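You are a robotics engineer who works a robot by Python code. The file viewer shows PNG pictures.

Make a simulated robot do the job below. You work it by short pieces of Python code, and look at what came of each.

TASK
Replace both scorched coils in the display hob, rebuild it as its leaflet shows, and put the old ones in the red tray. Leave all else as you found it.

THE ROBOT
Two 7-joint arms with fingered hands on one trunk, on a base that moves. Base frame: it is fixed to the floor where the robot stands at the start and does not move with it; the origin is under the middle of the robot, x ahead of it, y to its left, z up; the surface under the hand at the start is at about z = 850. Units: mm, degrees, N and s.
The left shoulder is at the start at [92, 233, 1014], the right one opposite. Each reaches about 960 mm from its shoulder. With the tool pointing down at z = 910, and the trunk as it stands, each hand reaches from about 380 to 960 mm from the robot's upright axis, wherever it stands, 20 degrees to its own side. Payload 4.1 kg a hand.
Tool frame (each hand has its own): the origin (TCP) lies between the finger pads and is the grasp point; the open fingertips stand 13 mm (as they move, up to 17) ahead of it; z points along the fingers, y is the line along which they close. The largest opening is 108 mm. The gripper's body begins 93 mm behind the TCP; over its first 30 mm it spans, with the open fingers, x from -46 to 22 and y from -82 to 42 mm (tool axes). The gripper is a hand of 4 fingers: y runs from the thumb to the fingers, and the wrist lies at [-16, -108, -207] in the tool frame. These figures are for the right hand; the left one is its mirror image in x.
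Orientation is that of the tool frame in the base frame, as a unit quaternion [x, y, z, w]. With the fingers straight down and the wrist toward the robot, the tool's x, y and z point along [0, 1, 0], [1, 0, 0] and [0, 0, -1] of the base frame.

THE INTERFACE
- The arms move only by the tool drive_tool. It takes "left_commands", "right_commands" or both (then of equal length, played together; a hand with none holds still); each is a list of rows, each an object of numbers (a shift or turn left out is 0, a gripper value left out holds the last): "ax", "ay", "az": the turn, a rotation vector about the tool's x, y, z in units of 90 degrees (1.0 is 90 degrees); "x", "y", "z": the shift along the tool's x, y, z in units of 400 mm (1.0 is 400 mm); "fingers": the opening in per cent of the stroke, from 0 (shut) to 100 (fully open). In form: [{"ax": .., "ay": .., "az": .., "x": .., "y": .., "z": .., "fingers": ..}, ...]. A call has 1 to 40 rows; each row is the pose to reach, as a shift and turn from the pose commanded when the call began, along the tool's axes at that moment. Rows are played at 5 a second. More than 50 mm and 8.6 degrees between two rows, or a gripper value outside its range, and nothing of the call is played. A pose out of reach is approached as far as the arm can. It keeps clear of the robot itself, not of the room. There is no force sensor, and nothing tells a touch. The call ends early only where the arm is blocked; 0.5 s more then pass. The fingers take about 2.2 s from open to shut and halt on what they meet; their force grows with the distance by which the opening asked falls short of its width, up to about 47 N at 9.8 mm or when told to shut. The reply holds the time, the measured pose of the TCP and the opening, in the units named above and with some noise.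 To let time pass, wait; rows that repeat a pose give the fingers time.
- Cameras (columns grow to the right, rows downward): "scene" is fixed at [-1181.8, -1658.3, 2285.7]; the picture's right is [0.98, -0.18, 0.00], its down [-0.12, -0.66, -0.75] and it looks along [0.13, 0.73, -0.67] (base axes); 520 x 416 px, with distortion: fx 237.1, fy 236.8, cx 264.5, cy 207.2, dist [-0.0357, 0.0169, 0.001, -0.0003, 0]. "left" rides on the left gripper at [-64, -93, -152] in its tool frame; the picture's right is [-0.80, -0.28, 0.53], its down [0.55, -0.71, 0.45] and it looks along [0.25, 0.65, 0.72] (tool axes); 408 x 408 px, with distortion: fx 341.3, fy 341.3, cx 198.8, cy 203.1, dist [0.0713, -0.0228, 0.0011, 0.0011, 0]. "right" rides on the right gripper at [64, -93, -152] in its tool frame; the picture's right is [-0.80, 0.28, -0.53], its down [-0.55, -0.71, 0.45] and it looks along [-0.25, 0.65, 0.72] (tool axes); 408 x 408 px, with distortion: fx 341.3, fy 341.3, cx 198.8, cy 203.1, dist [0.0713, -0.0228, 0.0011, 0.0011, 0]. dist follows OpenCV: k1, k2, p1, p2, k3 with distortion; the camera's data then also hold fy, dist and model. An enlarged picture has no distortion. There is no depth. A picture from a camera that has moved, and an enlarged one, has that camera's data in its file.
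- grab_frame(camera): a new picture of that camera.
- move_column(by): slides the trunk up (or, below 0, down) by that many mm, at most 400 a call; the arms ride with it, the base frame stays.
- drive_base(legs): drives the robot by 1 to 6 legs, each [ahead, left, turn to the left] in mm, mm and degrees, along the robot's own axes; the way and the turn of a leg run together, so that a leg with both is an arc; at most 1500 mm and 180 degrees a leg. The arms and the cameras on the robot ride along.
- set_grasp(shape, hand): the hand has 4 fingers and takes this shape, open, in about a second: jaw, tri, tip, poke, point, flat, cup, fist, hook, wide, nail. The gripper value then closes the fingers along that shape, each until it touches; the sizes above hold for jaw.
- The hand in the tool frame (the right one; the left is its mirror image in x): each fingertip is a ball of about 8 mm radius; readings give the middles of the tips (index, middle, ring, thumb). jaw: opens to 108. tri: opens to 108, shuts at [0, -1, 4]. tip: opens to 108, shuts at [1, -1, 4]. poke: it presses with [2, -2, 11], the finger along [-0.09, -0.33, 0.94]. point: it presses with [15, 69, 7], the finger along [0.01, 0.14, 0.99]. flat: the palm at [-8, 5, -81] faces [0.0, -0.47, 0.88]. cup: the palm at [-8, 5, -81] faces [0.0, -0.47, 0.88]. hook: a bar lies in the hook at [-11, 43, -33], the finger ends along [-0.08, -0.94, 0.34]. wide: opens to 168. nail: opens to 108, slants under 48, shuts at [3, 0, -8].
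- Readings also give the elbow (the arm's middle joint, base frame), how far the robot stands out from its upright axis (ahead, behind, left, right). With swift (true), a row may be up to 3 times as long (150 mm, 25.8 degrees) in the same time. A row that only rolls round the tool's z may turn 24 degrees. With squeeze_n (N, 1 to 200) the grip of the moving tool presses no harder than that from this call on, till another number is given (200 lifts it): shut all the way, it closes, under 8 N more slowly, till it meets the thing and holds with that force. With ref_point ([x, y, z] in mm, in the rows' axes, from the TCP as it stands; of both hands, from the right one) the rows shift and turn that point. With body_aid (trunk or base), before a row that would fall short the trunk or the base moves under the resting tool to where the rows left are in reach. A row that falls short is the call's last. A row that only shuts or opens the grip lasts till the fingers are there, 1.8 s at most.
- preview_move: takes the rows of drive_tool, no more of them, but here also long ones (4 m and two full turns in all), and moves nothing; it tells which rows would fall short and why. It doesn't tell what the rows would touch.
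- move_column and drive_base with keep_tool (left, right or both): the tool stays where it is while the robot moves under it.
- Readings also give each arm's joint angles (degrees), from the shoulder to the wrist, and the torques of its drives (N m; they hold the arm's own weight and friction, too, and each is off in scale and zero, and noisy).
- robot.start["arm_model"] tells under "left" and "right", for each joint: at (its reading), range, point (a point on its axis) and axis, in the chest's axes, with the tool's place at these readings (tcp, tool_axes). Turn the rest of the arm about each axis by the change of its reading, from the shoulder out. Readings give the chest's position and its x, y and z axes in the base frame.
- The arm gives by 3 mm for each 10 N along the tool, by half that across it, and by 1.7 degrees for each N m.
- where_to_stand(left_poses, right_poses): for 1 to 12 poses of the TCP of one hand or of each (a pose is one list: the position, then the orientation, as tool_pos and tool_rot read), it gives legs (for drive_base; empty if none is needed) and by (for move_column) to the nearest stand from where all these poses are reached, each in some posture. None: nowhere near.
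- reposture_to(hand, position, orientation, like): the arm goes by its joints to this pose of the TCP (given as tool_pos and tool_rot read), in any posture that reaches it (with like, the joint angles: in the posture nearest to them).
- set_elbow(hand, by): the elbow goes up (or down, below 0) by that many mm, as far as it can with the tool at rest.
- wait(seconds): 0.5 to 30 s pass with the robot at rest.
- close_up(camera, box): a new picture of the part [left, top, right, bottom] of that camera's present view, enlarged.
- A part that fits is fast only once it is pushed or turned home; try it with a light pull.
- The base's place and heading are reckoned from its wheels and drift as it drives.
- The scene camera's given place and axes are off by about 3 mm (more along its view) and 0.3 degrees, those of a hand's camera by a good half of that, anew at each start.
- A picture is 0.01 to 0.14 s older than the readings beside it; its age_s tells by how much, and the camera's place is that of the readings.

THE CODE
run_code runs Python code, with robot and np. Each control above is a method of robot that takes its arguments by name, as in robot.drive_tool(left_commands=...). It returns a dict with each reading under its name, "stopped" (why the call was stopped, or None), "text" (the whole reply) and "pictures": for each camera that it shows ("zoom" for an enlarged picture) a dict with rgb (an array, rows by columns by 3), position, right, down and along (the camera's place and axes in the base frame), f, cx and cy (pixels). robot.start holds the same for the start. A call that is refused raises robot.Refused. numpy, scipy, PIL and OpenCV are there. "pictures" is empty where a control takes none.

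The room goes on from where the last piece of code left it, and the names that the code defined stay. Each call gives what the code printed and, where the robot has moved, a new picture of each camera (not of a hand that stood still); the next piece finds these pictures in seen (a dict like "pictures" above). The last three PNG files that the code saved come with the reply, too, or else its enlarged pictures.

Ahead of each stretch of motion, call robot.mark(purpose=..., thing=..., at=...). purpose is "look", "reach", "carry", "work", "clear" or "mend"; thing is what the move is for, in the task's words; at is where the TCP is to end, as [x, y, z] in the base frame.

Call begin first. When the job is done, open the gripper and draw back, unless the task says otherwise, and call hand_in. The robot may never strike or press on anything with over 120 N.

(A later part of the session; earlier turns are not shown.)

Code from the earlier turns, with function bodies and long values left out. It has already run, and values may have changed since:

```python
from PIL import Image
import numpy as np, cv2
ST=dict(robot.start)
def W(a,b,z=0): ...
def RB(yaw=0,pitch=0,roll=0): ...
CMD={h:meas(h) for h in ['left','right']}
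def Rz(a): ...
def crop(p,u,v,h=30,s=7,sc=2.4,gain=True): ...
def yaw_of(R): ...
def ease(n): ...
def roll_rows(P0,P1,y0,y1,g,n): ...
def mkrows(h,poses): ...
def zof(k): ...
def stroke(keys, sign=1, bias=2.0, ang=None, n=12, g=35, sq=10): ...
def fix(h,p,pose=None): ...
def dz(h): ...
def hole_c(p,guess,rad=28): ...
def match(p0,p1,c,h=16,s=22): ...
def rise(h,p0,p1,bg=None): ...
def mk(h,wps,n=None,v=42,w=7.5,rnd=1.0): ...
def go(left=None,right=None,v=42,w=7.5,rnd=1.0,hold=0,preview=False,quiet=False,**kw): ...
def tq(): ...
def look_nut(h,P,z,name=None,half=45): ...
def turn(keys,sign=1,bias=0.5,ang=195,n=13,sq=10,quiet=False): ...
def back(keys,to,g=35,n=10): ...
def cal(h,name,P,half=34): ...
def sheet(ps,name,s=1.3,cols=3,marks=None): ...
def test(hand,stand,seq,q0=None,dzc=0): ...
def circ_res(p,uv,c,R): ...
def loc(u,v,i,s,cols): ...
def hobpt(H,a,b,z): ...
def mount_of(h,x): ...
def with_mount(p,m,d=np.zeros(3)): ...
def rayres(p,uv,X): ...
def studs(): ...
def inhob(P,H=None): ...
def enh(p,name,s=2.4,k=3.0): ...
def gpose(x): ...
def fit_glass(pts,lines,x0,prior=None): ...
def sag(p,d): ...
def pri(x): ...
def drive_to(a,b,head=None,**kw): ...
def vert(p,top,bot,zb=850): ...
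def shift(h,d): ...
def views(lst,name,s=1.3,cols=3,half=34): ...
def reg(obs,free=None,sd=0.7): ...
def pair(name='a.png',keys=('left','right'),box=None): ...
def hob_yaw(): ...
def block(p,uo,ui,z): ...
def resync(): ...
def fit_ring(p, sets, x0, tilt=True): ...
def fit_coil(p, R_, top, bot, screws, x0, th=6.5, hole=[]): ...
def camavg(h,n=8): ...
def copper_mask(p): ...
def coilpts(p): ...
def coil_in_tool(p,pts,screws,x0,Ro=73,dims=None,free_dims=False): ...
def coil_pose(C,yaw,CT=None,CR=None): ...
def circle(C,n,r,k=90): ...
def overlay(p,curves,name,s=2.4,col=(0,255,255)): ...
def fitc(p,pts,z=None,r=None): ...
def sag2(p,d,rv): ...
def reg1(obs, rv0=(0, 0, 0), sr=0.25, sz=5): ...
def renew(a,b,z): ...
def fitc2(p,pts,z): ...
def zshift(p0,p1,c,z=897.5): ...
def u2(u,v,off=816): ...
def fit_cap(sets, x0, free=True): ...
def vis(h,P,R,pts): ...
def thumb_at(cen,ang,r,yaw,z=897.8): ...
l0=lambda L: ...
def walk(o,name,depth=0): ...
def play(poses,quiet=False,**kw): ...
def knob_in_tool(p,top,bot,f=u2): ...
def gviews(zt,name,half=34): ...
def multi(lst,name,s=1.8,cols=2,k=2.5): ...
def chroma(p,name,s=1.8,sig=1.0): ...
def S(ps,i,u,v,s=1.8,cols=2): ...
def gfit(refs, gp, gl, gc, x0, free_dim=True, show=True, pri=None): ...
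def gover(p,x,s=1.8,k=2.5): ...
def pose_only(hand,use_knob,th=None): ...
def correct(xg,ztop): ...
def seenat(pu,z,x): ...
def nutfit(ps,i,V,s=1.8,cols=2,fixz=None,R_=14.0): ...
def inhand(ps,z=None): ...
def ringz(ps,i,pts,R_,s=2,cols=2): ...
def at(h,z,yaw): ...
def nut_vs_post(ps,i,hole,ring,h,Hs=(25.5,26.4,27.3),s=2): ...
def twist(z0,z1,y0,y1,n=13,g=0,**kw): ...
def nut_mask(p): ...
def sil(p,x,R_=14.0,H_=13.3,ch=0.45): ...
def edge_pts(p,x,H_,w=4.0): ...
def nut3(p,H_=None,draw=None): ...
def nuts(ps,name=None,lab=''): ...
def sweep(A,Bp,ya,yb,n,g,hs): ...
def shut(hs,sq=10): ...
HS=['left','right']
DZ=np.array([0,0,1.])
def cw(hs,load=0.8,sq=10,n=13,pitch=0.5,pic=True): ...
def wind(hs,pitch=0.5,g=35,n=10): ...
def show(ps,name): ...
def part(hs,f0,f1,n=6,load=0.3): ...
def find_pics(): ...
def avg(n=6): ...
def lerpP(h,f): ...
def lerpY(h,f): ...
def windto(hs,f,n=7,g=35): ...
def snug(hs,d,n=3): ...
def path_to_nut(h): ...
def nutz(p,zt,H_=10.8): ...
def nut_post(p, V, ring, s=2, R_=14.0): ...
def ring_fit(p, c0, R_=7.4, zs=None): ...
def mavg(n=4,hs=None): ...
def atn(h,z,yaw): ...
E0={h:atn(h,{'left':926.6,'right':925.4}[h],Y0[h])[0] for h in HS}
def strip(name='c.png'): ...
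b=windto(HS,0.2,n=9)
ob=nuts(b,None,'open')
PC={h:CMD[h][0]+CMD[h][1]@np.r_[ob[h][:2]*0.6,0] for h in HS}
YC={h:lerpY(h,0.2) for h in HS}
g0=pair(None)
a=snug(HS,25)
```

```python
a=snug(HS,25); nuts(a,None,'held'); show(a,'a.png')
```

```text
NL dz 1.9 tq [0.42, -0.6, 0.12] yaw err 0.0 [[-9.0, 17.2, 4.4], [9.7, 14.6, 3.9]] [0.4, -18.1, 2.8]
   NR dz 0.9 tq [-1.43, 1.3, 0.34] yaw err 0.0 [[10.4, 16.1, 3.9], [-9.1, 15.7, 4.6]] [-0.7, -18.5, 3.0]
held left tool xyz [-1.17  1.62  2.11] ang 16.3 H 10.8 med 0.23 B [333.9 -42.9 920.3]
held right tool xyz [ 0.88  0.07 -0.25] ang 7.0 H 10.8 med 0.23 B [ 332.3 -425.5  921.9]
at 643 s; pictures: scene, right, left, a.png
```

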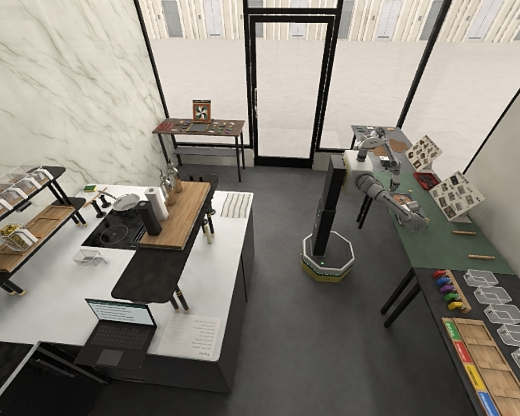

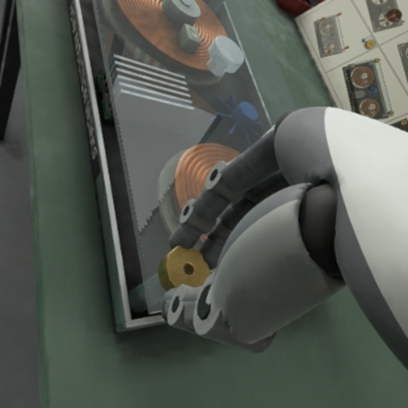

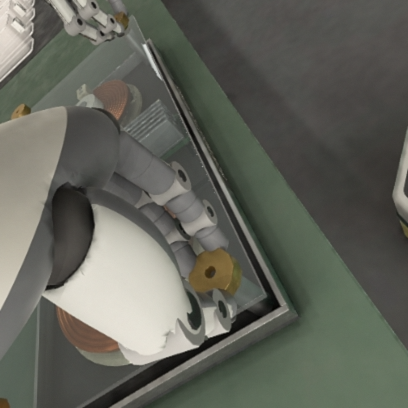

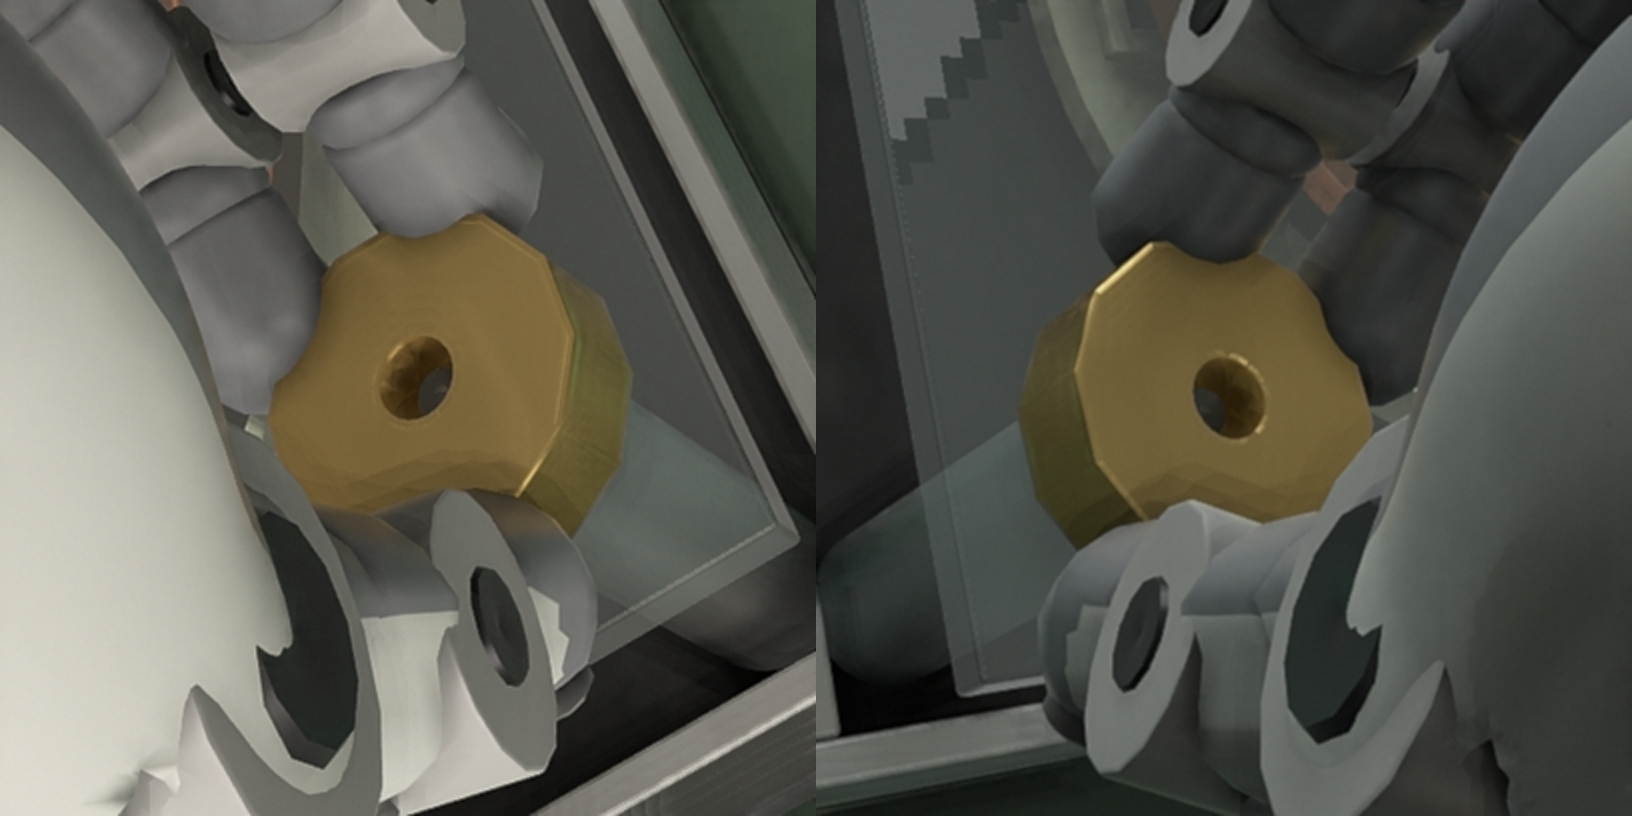

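```python
a2=snug(HS,20)
play({h:[(PC[h]+DZ*z_,RB(YC[h]),0) for z_ in (1.2,2.4,2.4)] for h in HS})
a3=pair(None); tq()
nuts(a2,None,'held'); nuts(a3,None,'pull'); show(a3,'a.png')
```

```text
NL dz 0.7 tq [0.98, -2.56, 0.17] yaw err 0.3 [[-9.8, 18.1, 4.5], [9.4, 13.9, 2.2]] [0.4, -18.1, 2.8]
   NR dz 2.4 tq [-1.98, 0.17, 0.19] yaw err 0.3 [[9.9, 14.0, 3.9], [-9.5, 17.1, 4.5]] [-0.8, -18.3, 3.8]
left B [336.2 -40.9 923.2] meas-cmd [ 1.21  0.1  -1.65] rot [-0.58  0.06  0.19] w 19.0 q [79, 70, -96, 115, 126, -45, -74]
right B [ 333.  -424.6  924.6] meas-cmd [0.45 1.45 0.53] rot [0.23 0.12 0.3 ] w 17.5 q [51, 69, -83, 138, 23, -54, 66]
left [13.99, 5.4, 7.68, 3.54, 0.76, -1.69, 0.06]
right [16.64, 10.72, 10.79, 1.64, -2.77, 0.04, 0.2]
held left tool xyz [-1.81  1.14  1.93] ang 8.4 H 10.8 med 0.44 B [333.  -41.7 920.5]
held right tool xyz [-1.61  0.25 -0.42] ang 17.8 H 10.8 med 0.19 B [ 334.  -427.3  922.1]
pull left tool xyz [-1.67  1.09  1.98] ang 8.7 H 10.8 med 0.27 B [333.1 -41.7 922.9]
pull right tool xyz [-1.79  1.    1.48] ang 18.4 H 10.8 med 0.41 B [ 334.8 -427.   922.6]
at 645 s; pictures: scene, right, left, a.png
```

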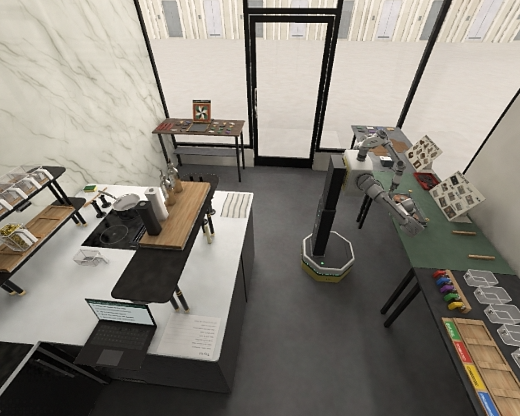

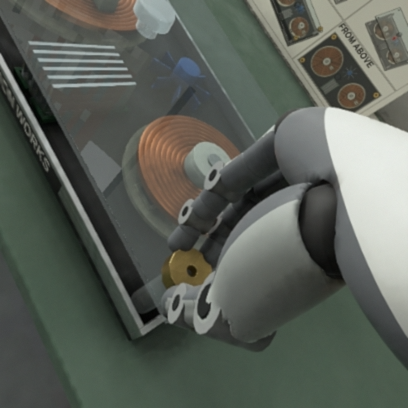

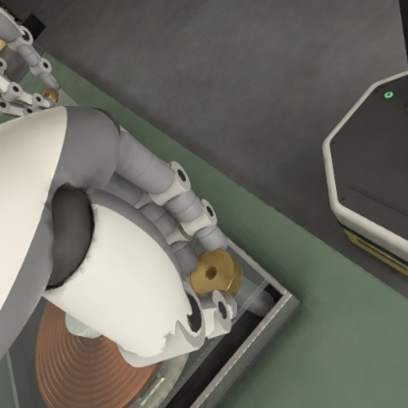

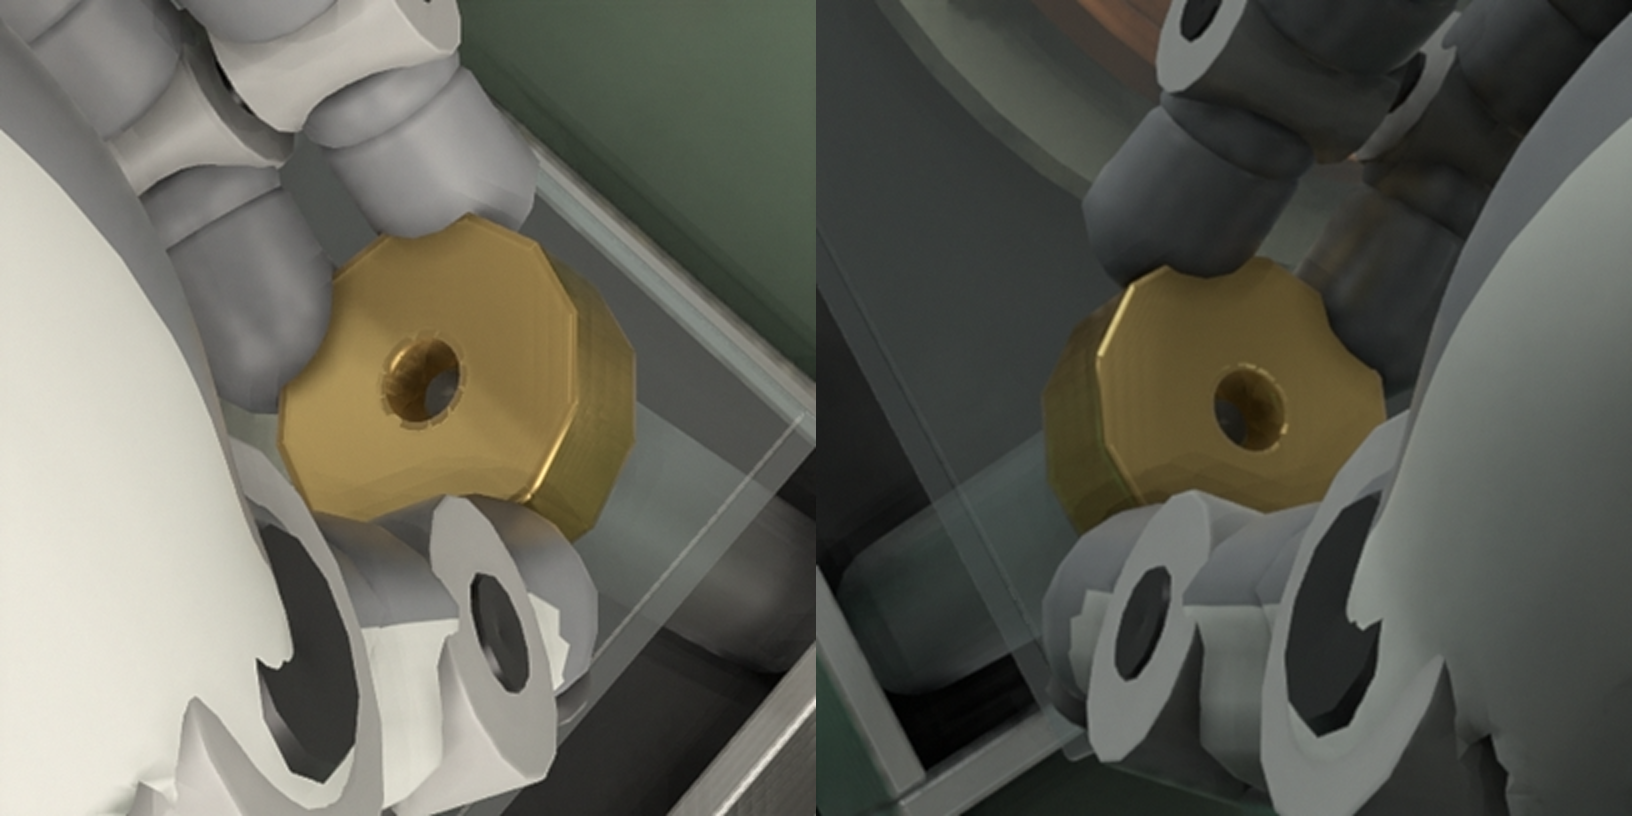

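```python
END={'left':(W(290,20,1040),RB(-35)),'right':(W(290,-490,1040),RB(35))}
robot.mark(purpose='clear',thing='display hob',at=[float(x) for x in END['right'][0]])
play({h:[(PC[h]+DZ*1.0,RB(YC[h]),38)]*3 for h in HS},quiet=True)
rel_=pair(None)
wp={h:[(PC[h]+DZ*30,RB(YC[h]),42),(END[h][0],END[h][1],100)] for h in HS}
if go(**wp,preview=True): go(**wp,hold=1)
nuts(rel_,None,'released');
```

```text
13 rows; left hand would fall short: row 12, 13 (row 12: joint 3, 4 at its end (1 is at the shoulder); short by 7.0 mm and 3.0 degrees; another posture of the arm reaches the last pose; with body_aid the robot looks for a place from which the rows are in reach)
right hand would fall short: row 10, 11, 12, 13 (row 10: joint 3, 4 at its end (1 is at the shoulder); short by 9.0 mm and 0.0 degrees; another posture of the arm reaches the last pose; with body_aid the robot looks for a place from which the rows are in reach)
left fingertips at the last pose, as now bent (base frame): [[296.0, -76.0, 1036.0], [311.0, -64.0, 1037.0], [302.0, -26.0, 1106.0], [269.0, -27.0, 1038.0]]
right fingertips at the last pose, as now bent (base frame): [[182.0, -526.0, 1037.0], [188.0, -545.0, 1037.0], [163.0, -572.0, 1107.0], [135.0, -556.0, 1038.0]]
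released left tool xyz [0.83 0.78 2.44] ang 7.5 H 10.8 med 0.25 B [335.6 -42.3 921. ]
released right tool xyz [-0.85 -0.13  1.32] ang 16.5 H 10.8 med 0.26 B [ 333.3 -426.9  921.3]
at 646 s; pictures: scene, right, left, 1196_zoom.png, 1197_zoom.png
```

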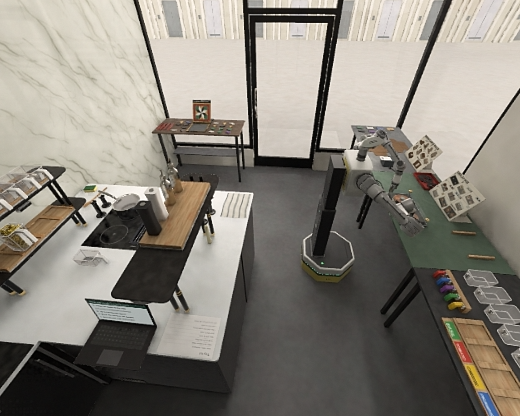

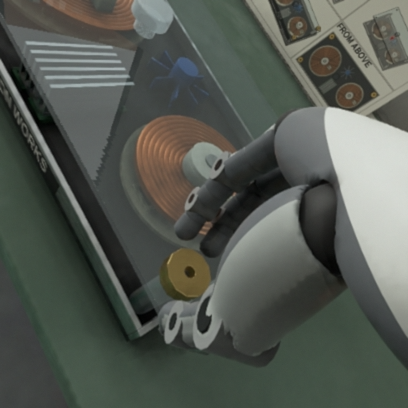

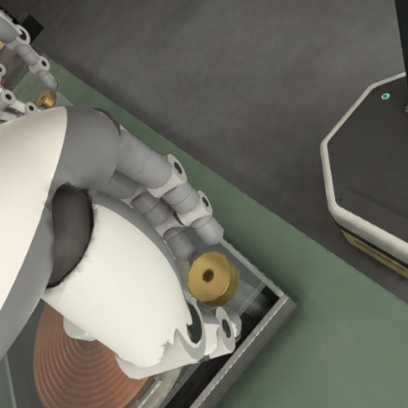

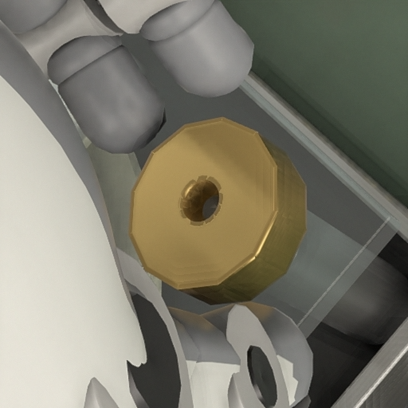

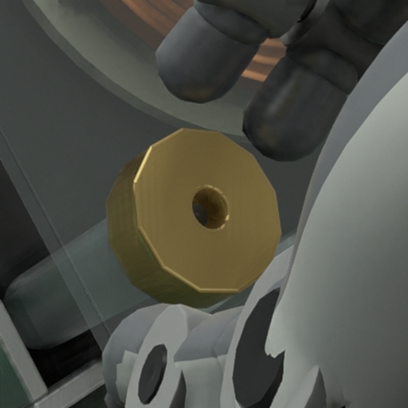

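```python
END={'left':(W(345,90,1030),RB(-45)),'right':(W(345,-570,1030),RB(45))}
robot.mark(purpose='clear',thing='display hob',at=[float(x) for x in END['right'][0]])
wp={h:[(PC[h]+DZ*32,RB(YC[h]),42),(END[h][0],END[h][1],100)] for h in HS}
if go(**wp,preview=True): go(**wp,hold=1)
```

```text
12 rows; every row is in reach
left B [ 342.9   92.1 1030.3] meas-cmd [-1.54  2.6   0.3 ] rot [-0.78  0.26 -0.39] w 105.6 q [88, 100, -108, 133, 87, -25, 3]
right B [ 343.6 -568.1 1031.7] meas-cmd [-0.92  2.15  1.7 ] rot [ 0.    0.   -0.05] w 103.4 q [68, 97, -85, 138, 71, -31, 21]
at 649 s; pictures: scene, right, left
```

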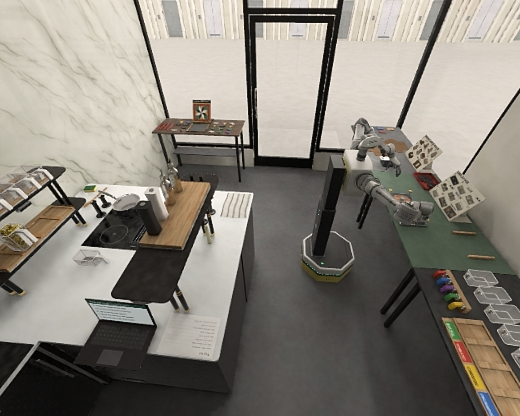

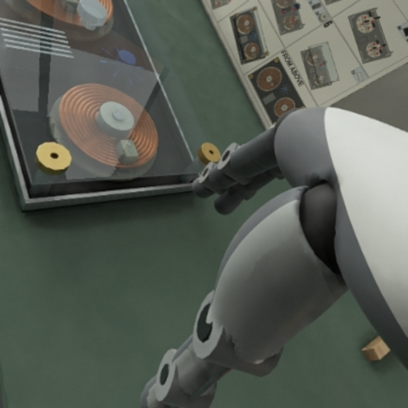

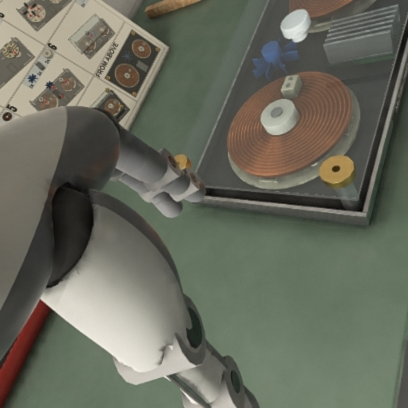

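```python
m=multi([('left',[190,0,408,218],'hob left'),('right',[10,0,228,218],'hob right'),('right',[215,0,345,130],'leaflet'),('scene',[385,150,475,240],'bench')],'a.png',s=2,cols=2,k=0)
m2=multi([('left',[303,136,371,204],'NL'),('right',[20,122,88,190],'NR'),('right',[175,120,243,188],'FR'),('scene',[405,160,450,205],'tray')],'b.png',s=1.8,cols=2,k=0)
```

```text
at 649 s; pictures: a.png, b.png
```

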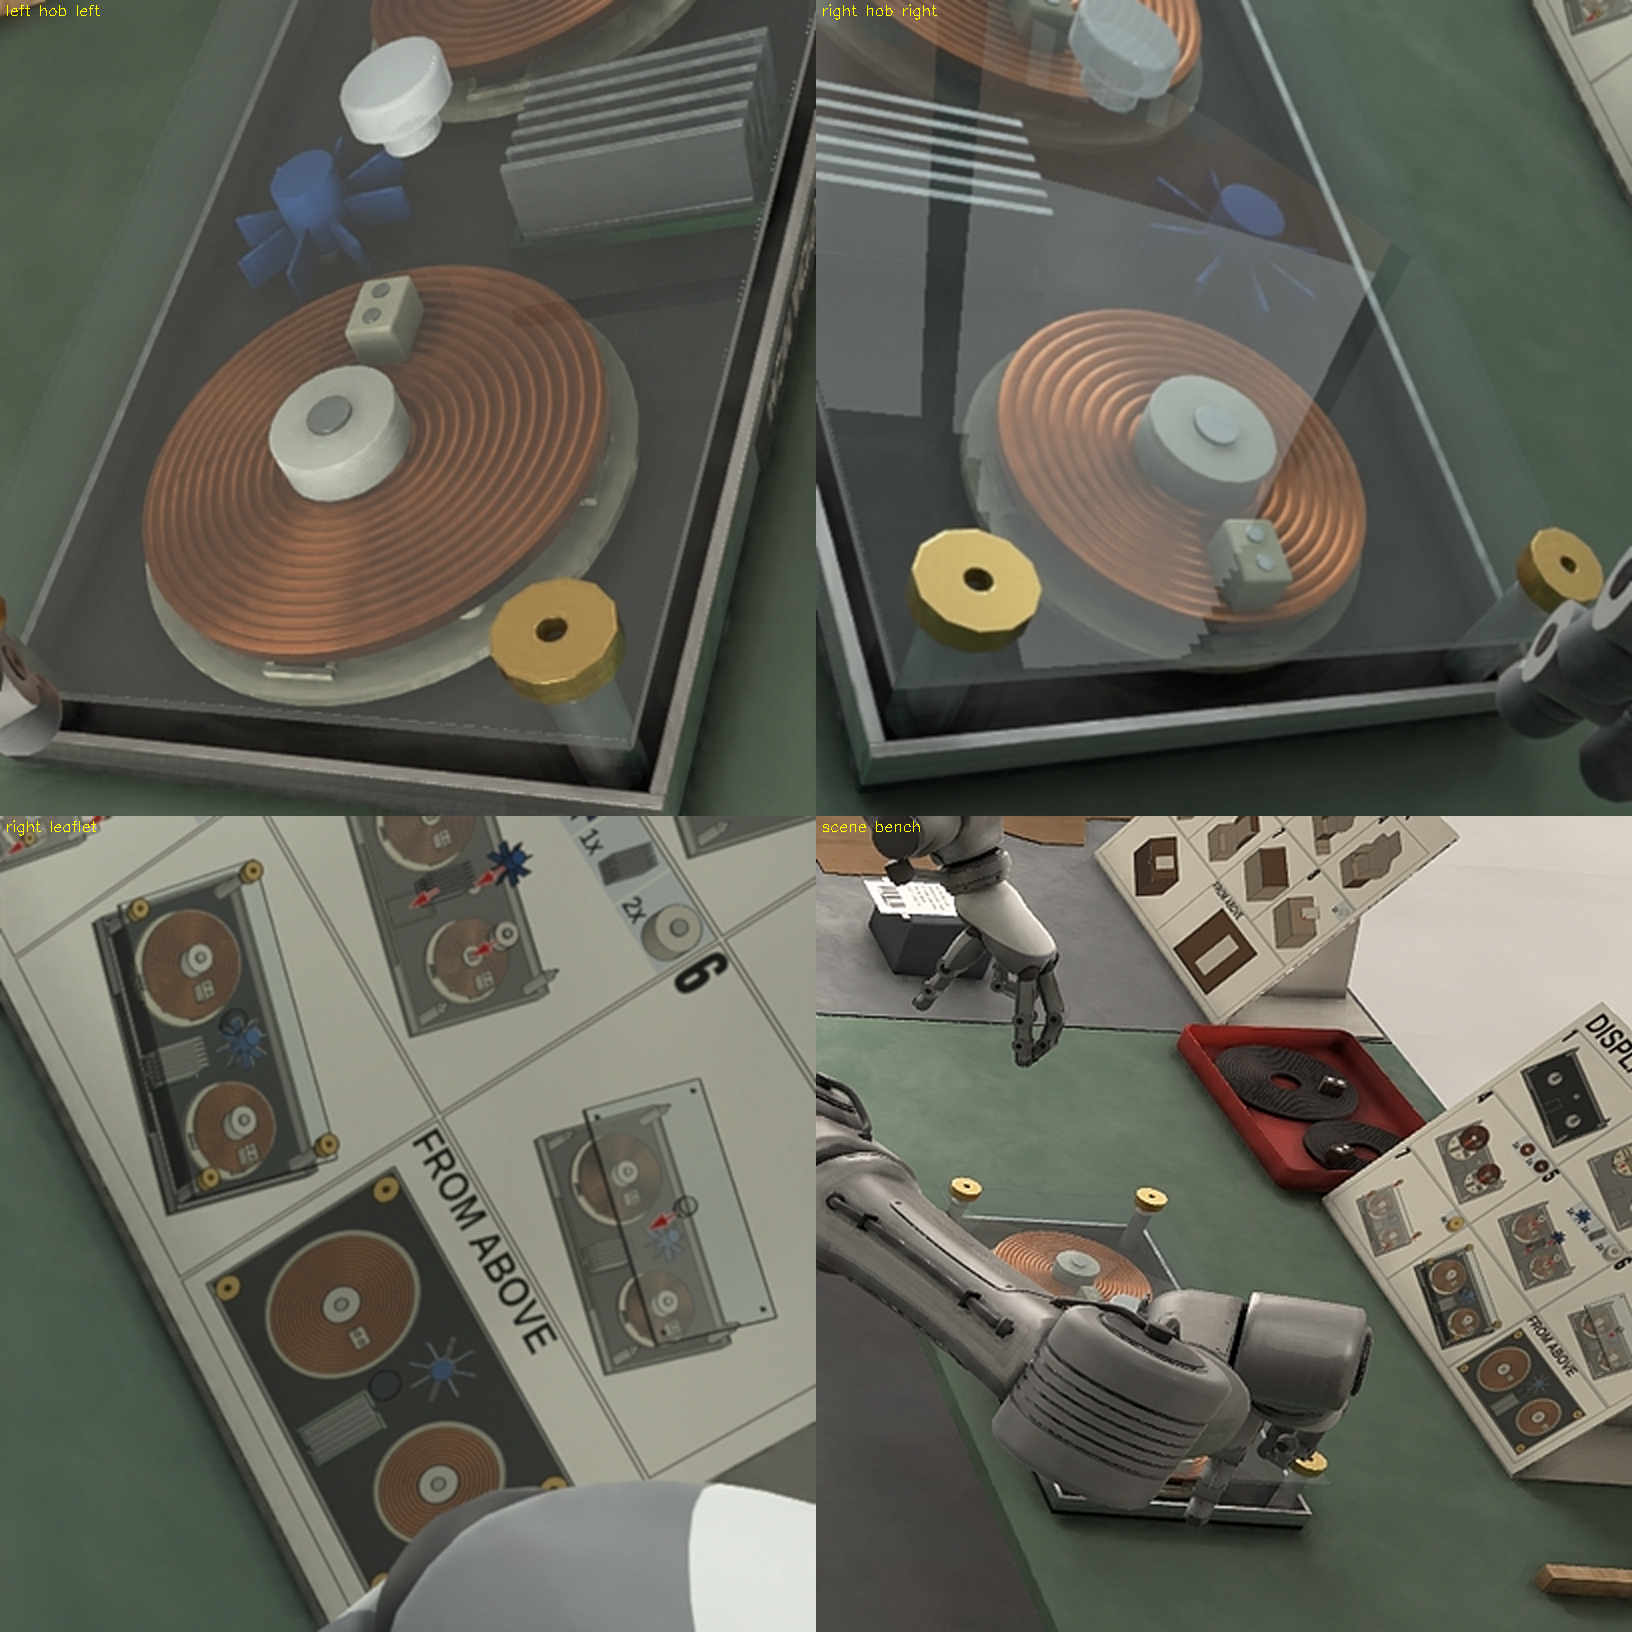

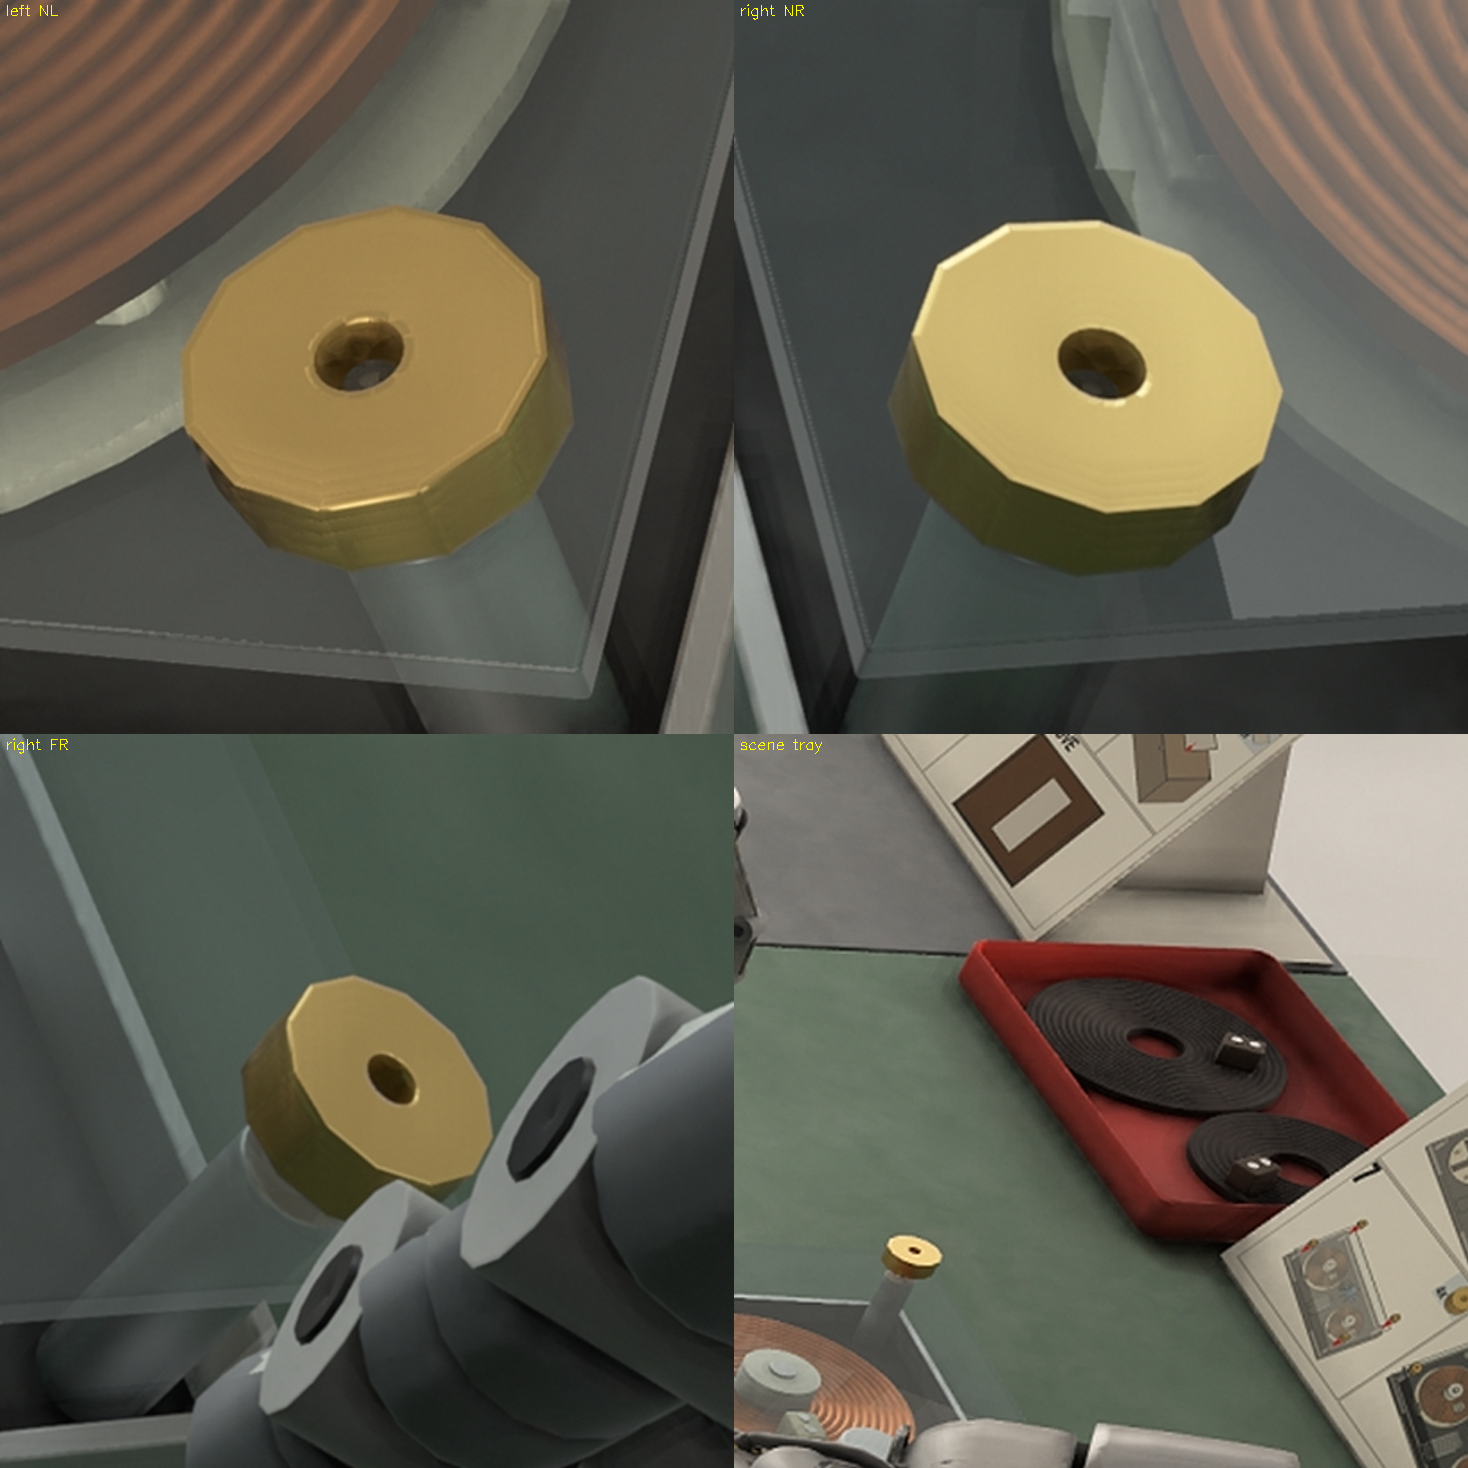

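```python
s0=robot.start['pictures']['scene']['rgb']; s1=robot.grab_frame(camera='scene')['pictures']['scene']['rgb']
d=np.abs(cv2.GaussianBlur(s0.astype(np.float32),(0,0),0.8)-cv2.GaussianBlur(s1.astype(np.float32),(0,0),0.8)).max(2)
dd=np.repeat(np.clip(d*4,0,255).astype(np.uint8)[...,None],3,2)
cr=lambda im: cv2.resize(im[110:330,340:520],None,fx=3,fy=3,interpolation=cv2.INTER_CUBIC)
top=np.hstack([cr(s0),cr(s1),cr(dd)]); bot=np.hstack([s0,s1,dd]); bot=cv2.resize(bot,(top.shape[1],int(bot.shape[0]*top.shape[1]/bot.shape[1])))
Image.fromarray(np.vstack([top,bot])).save('a.png')
```

```text
at 649 s; pictures: a.png
```

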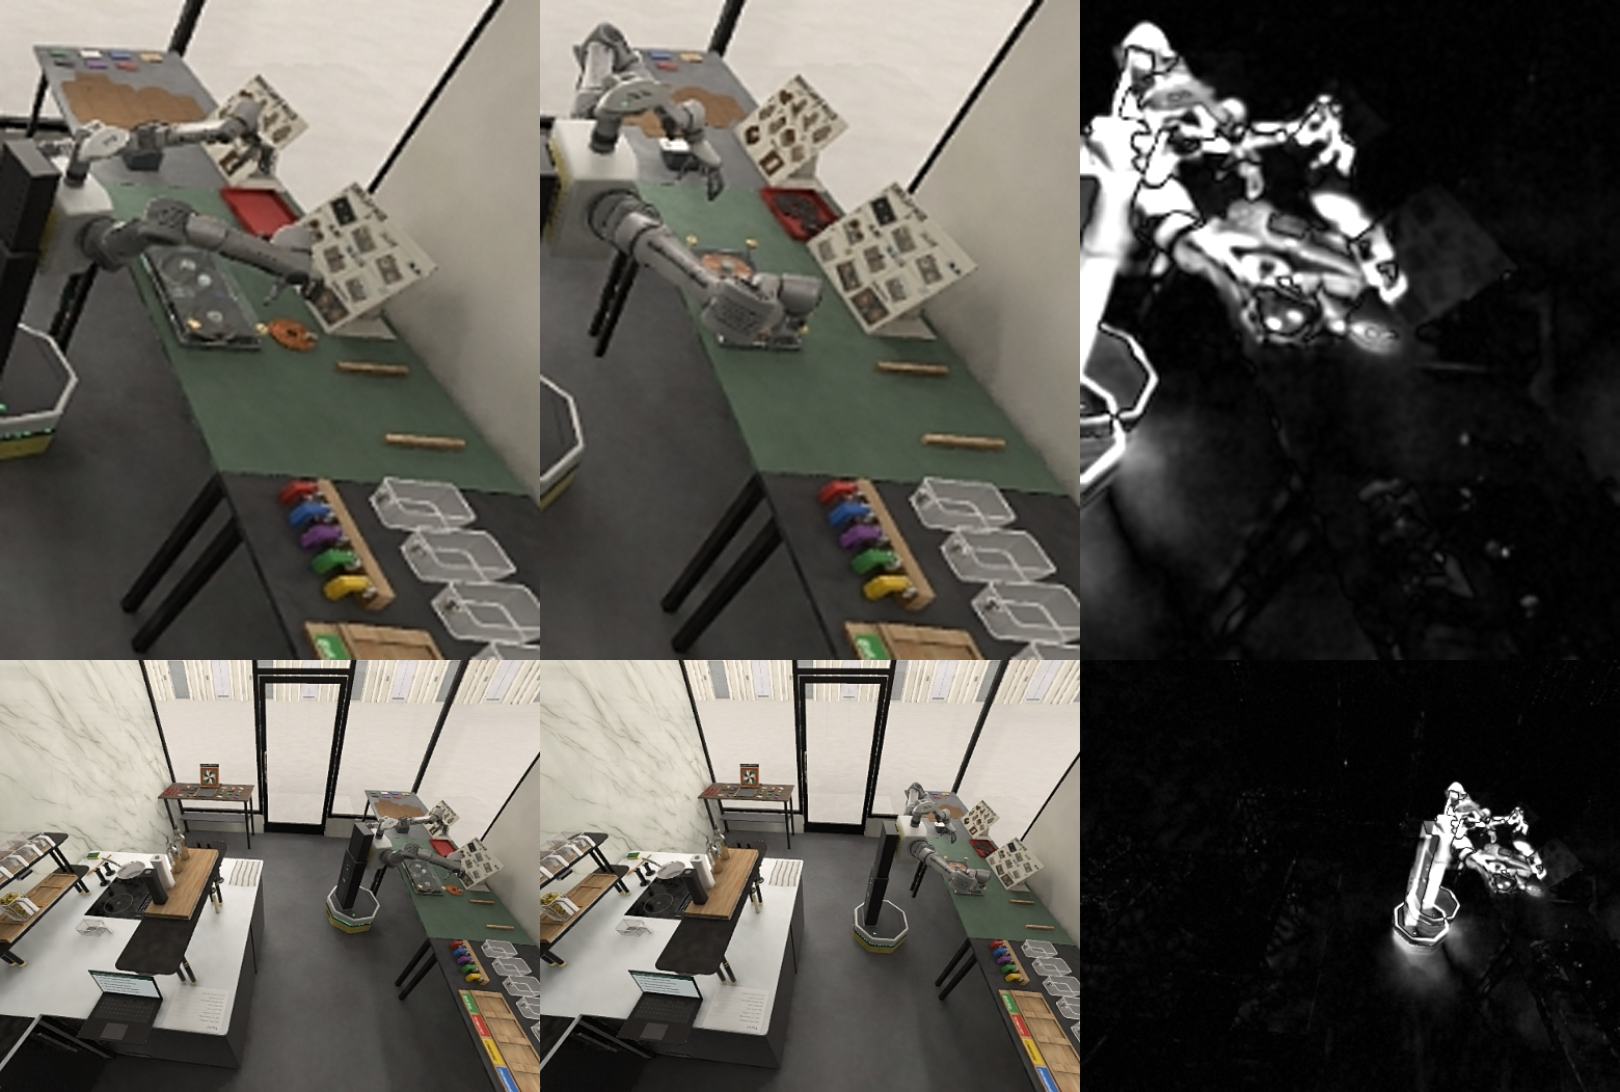

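Request:
hand_in()

```text
Handed in.
```

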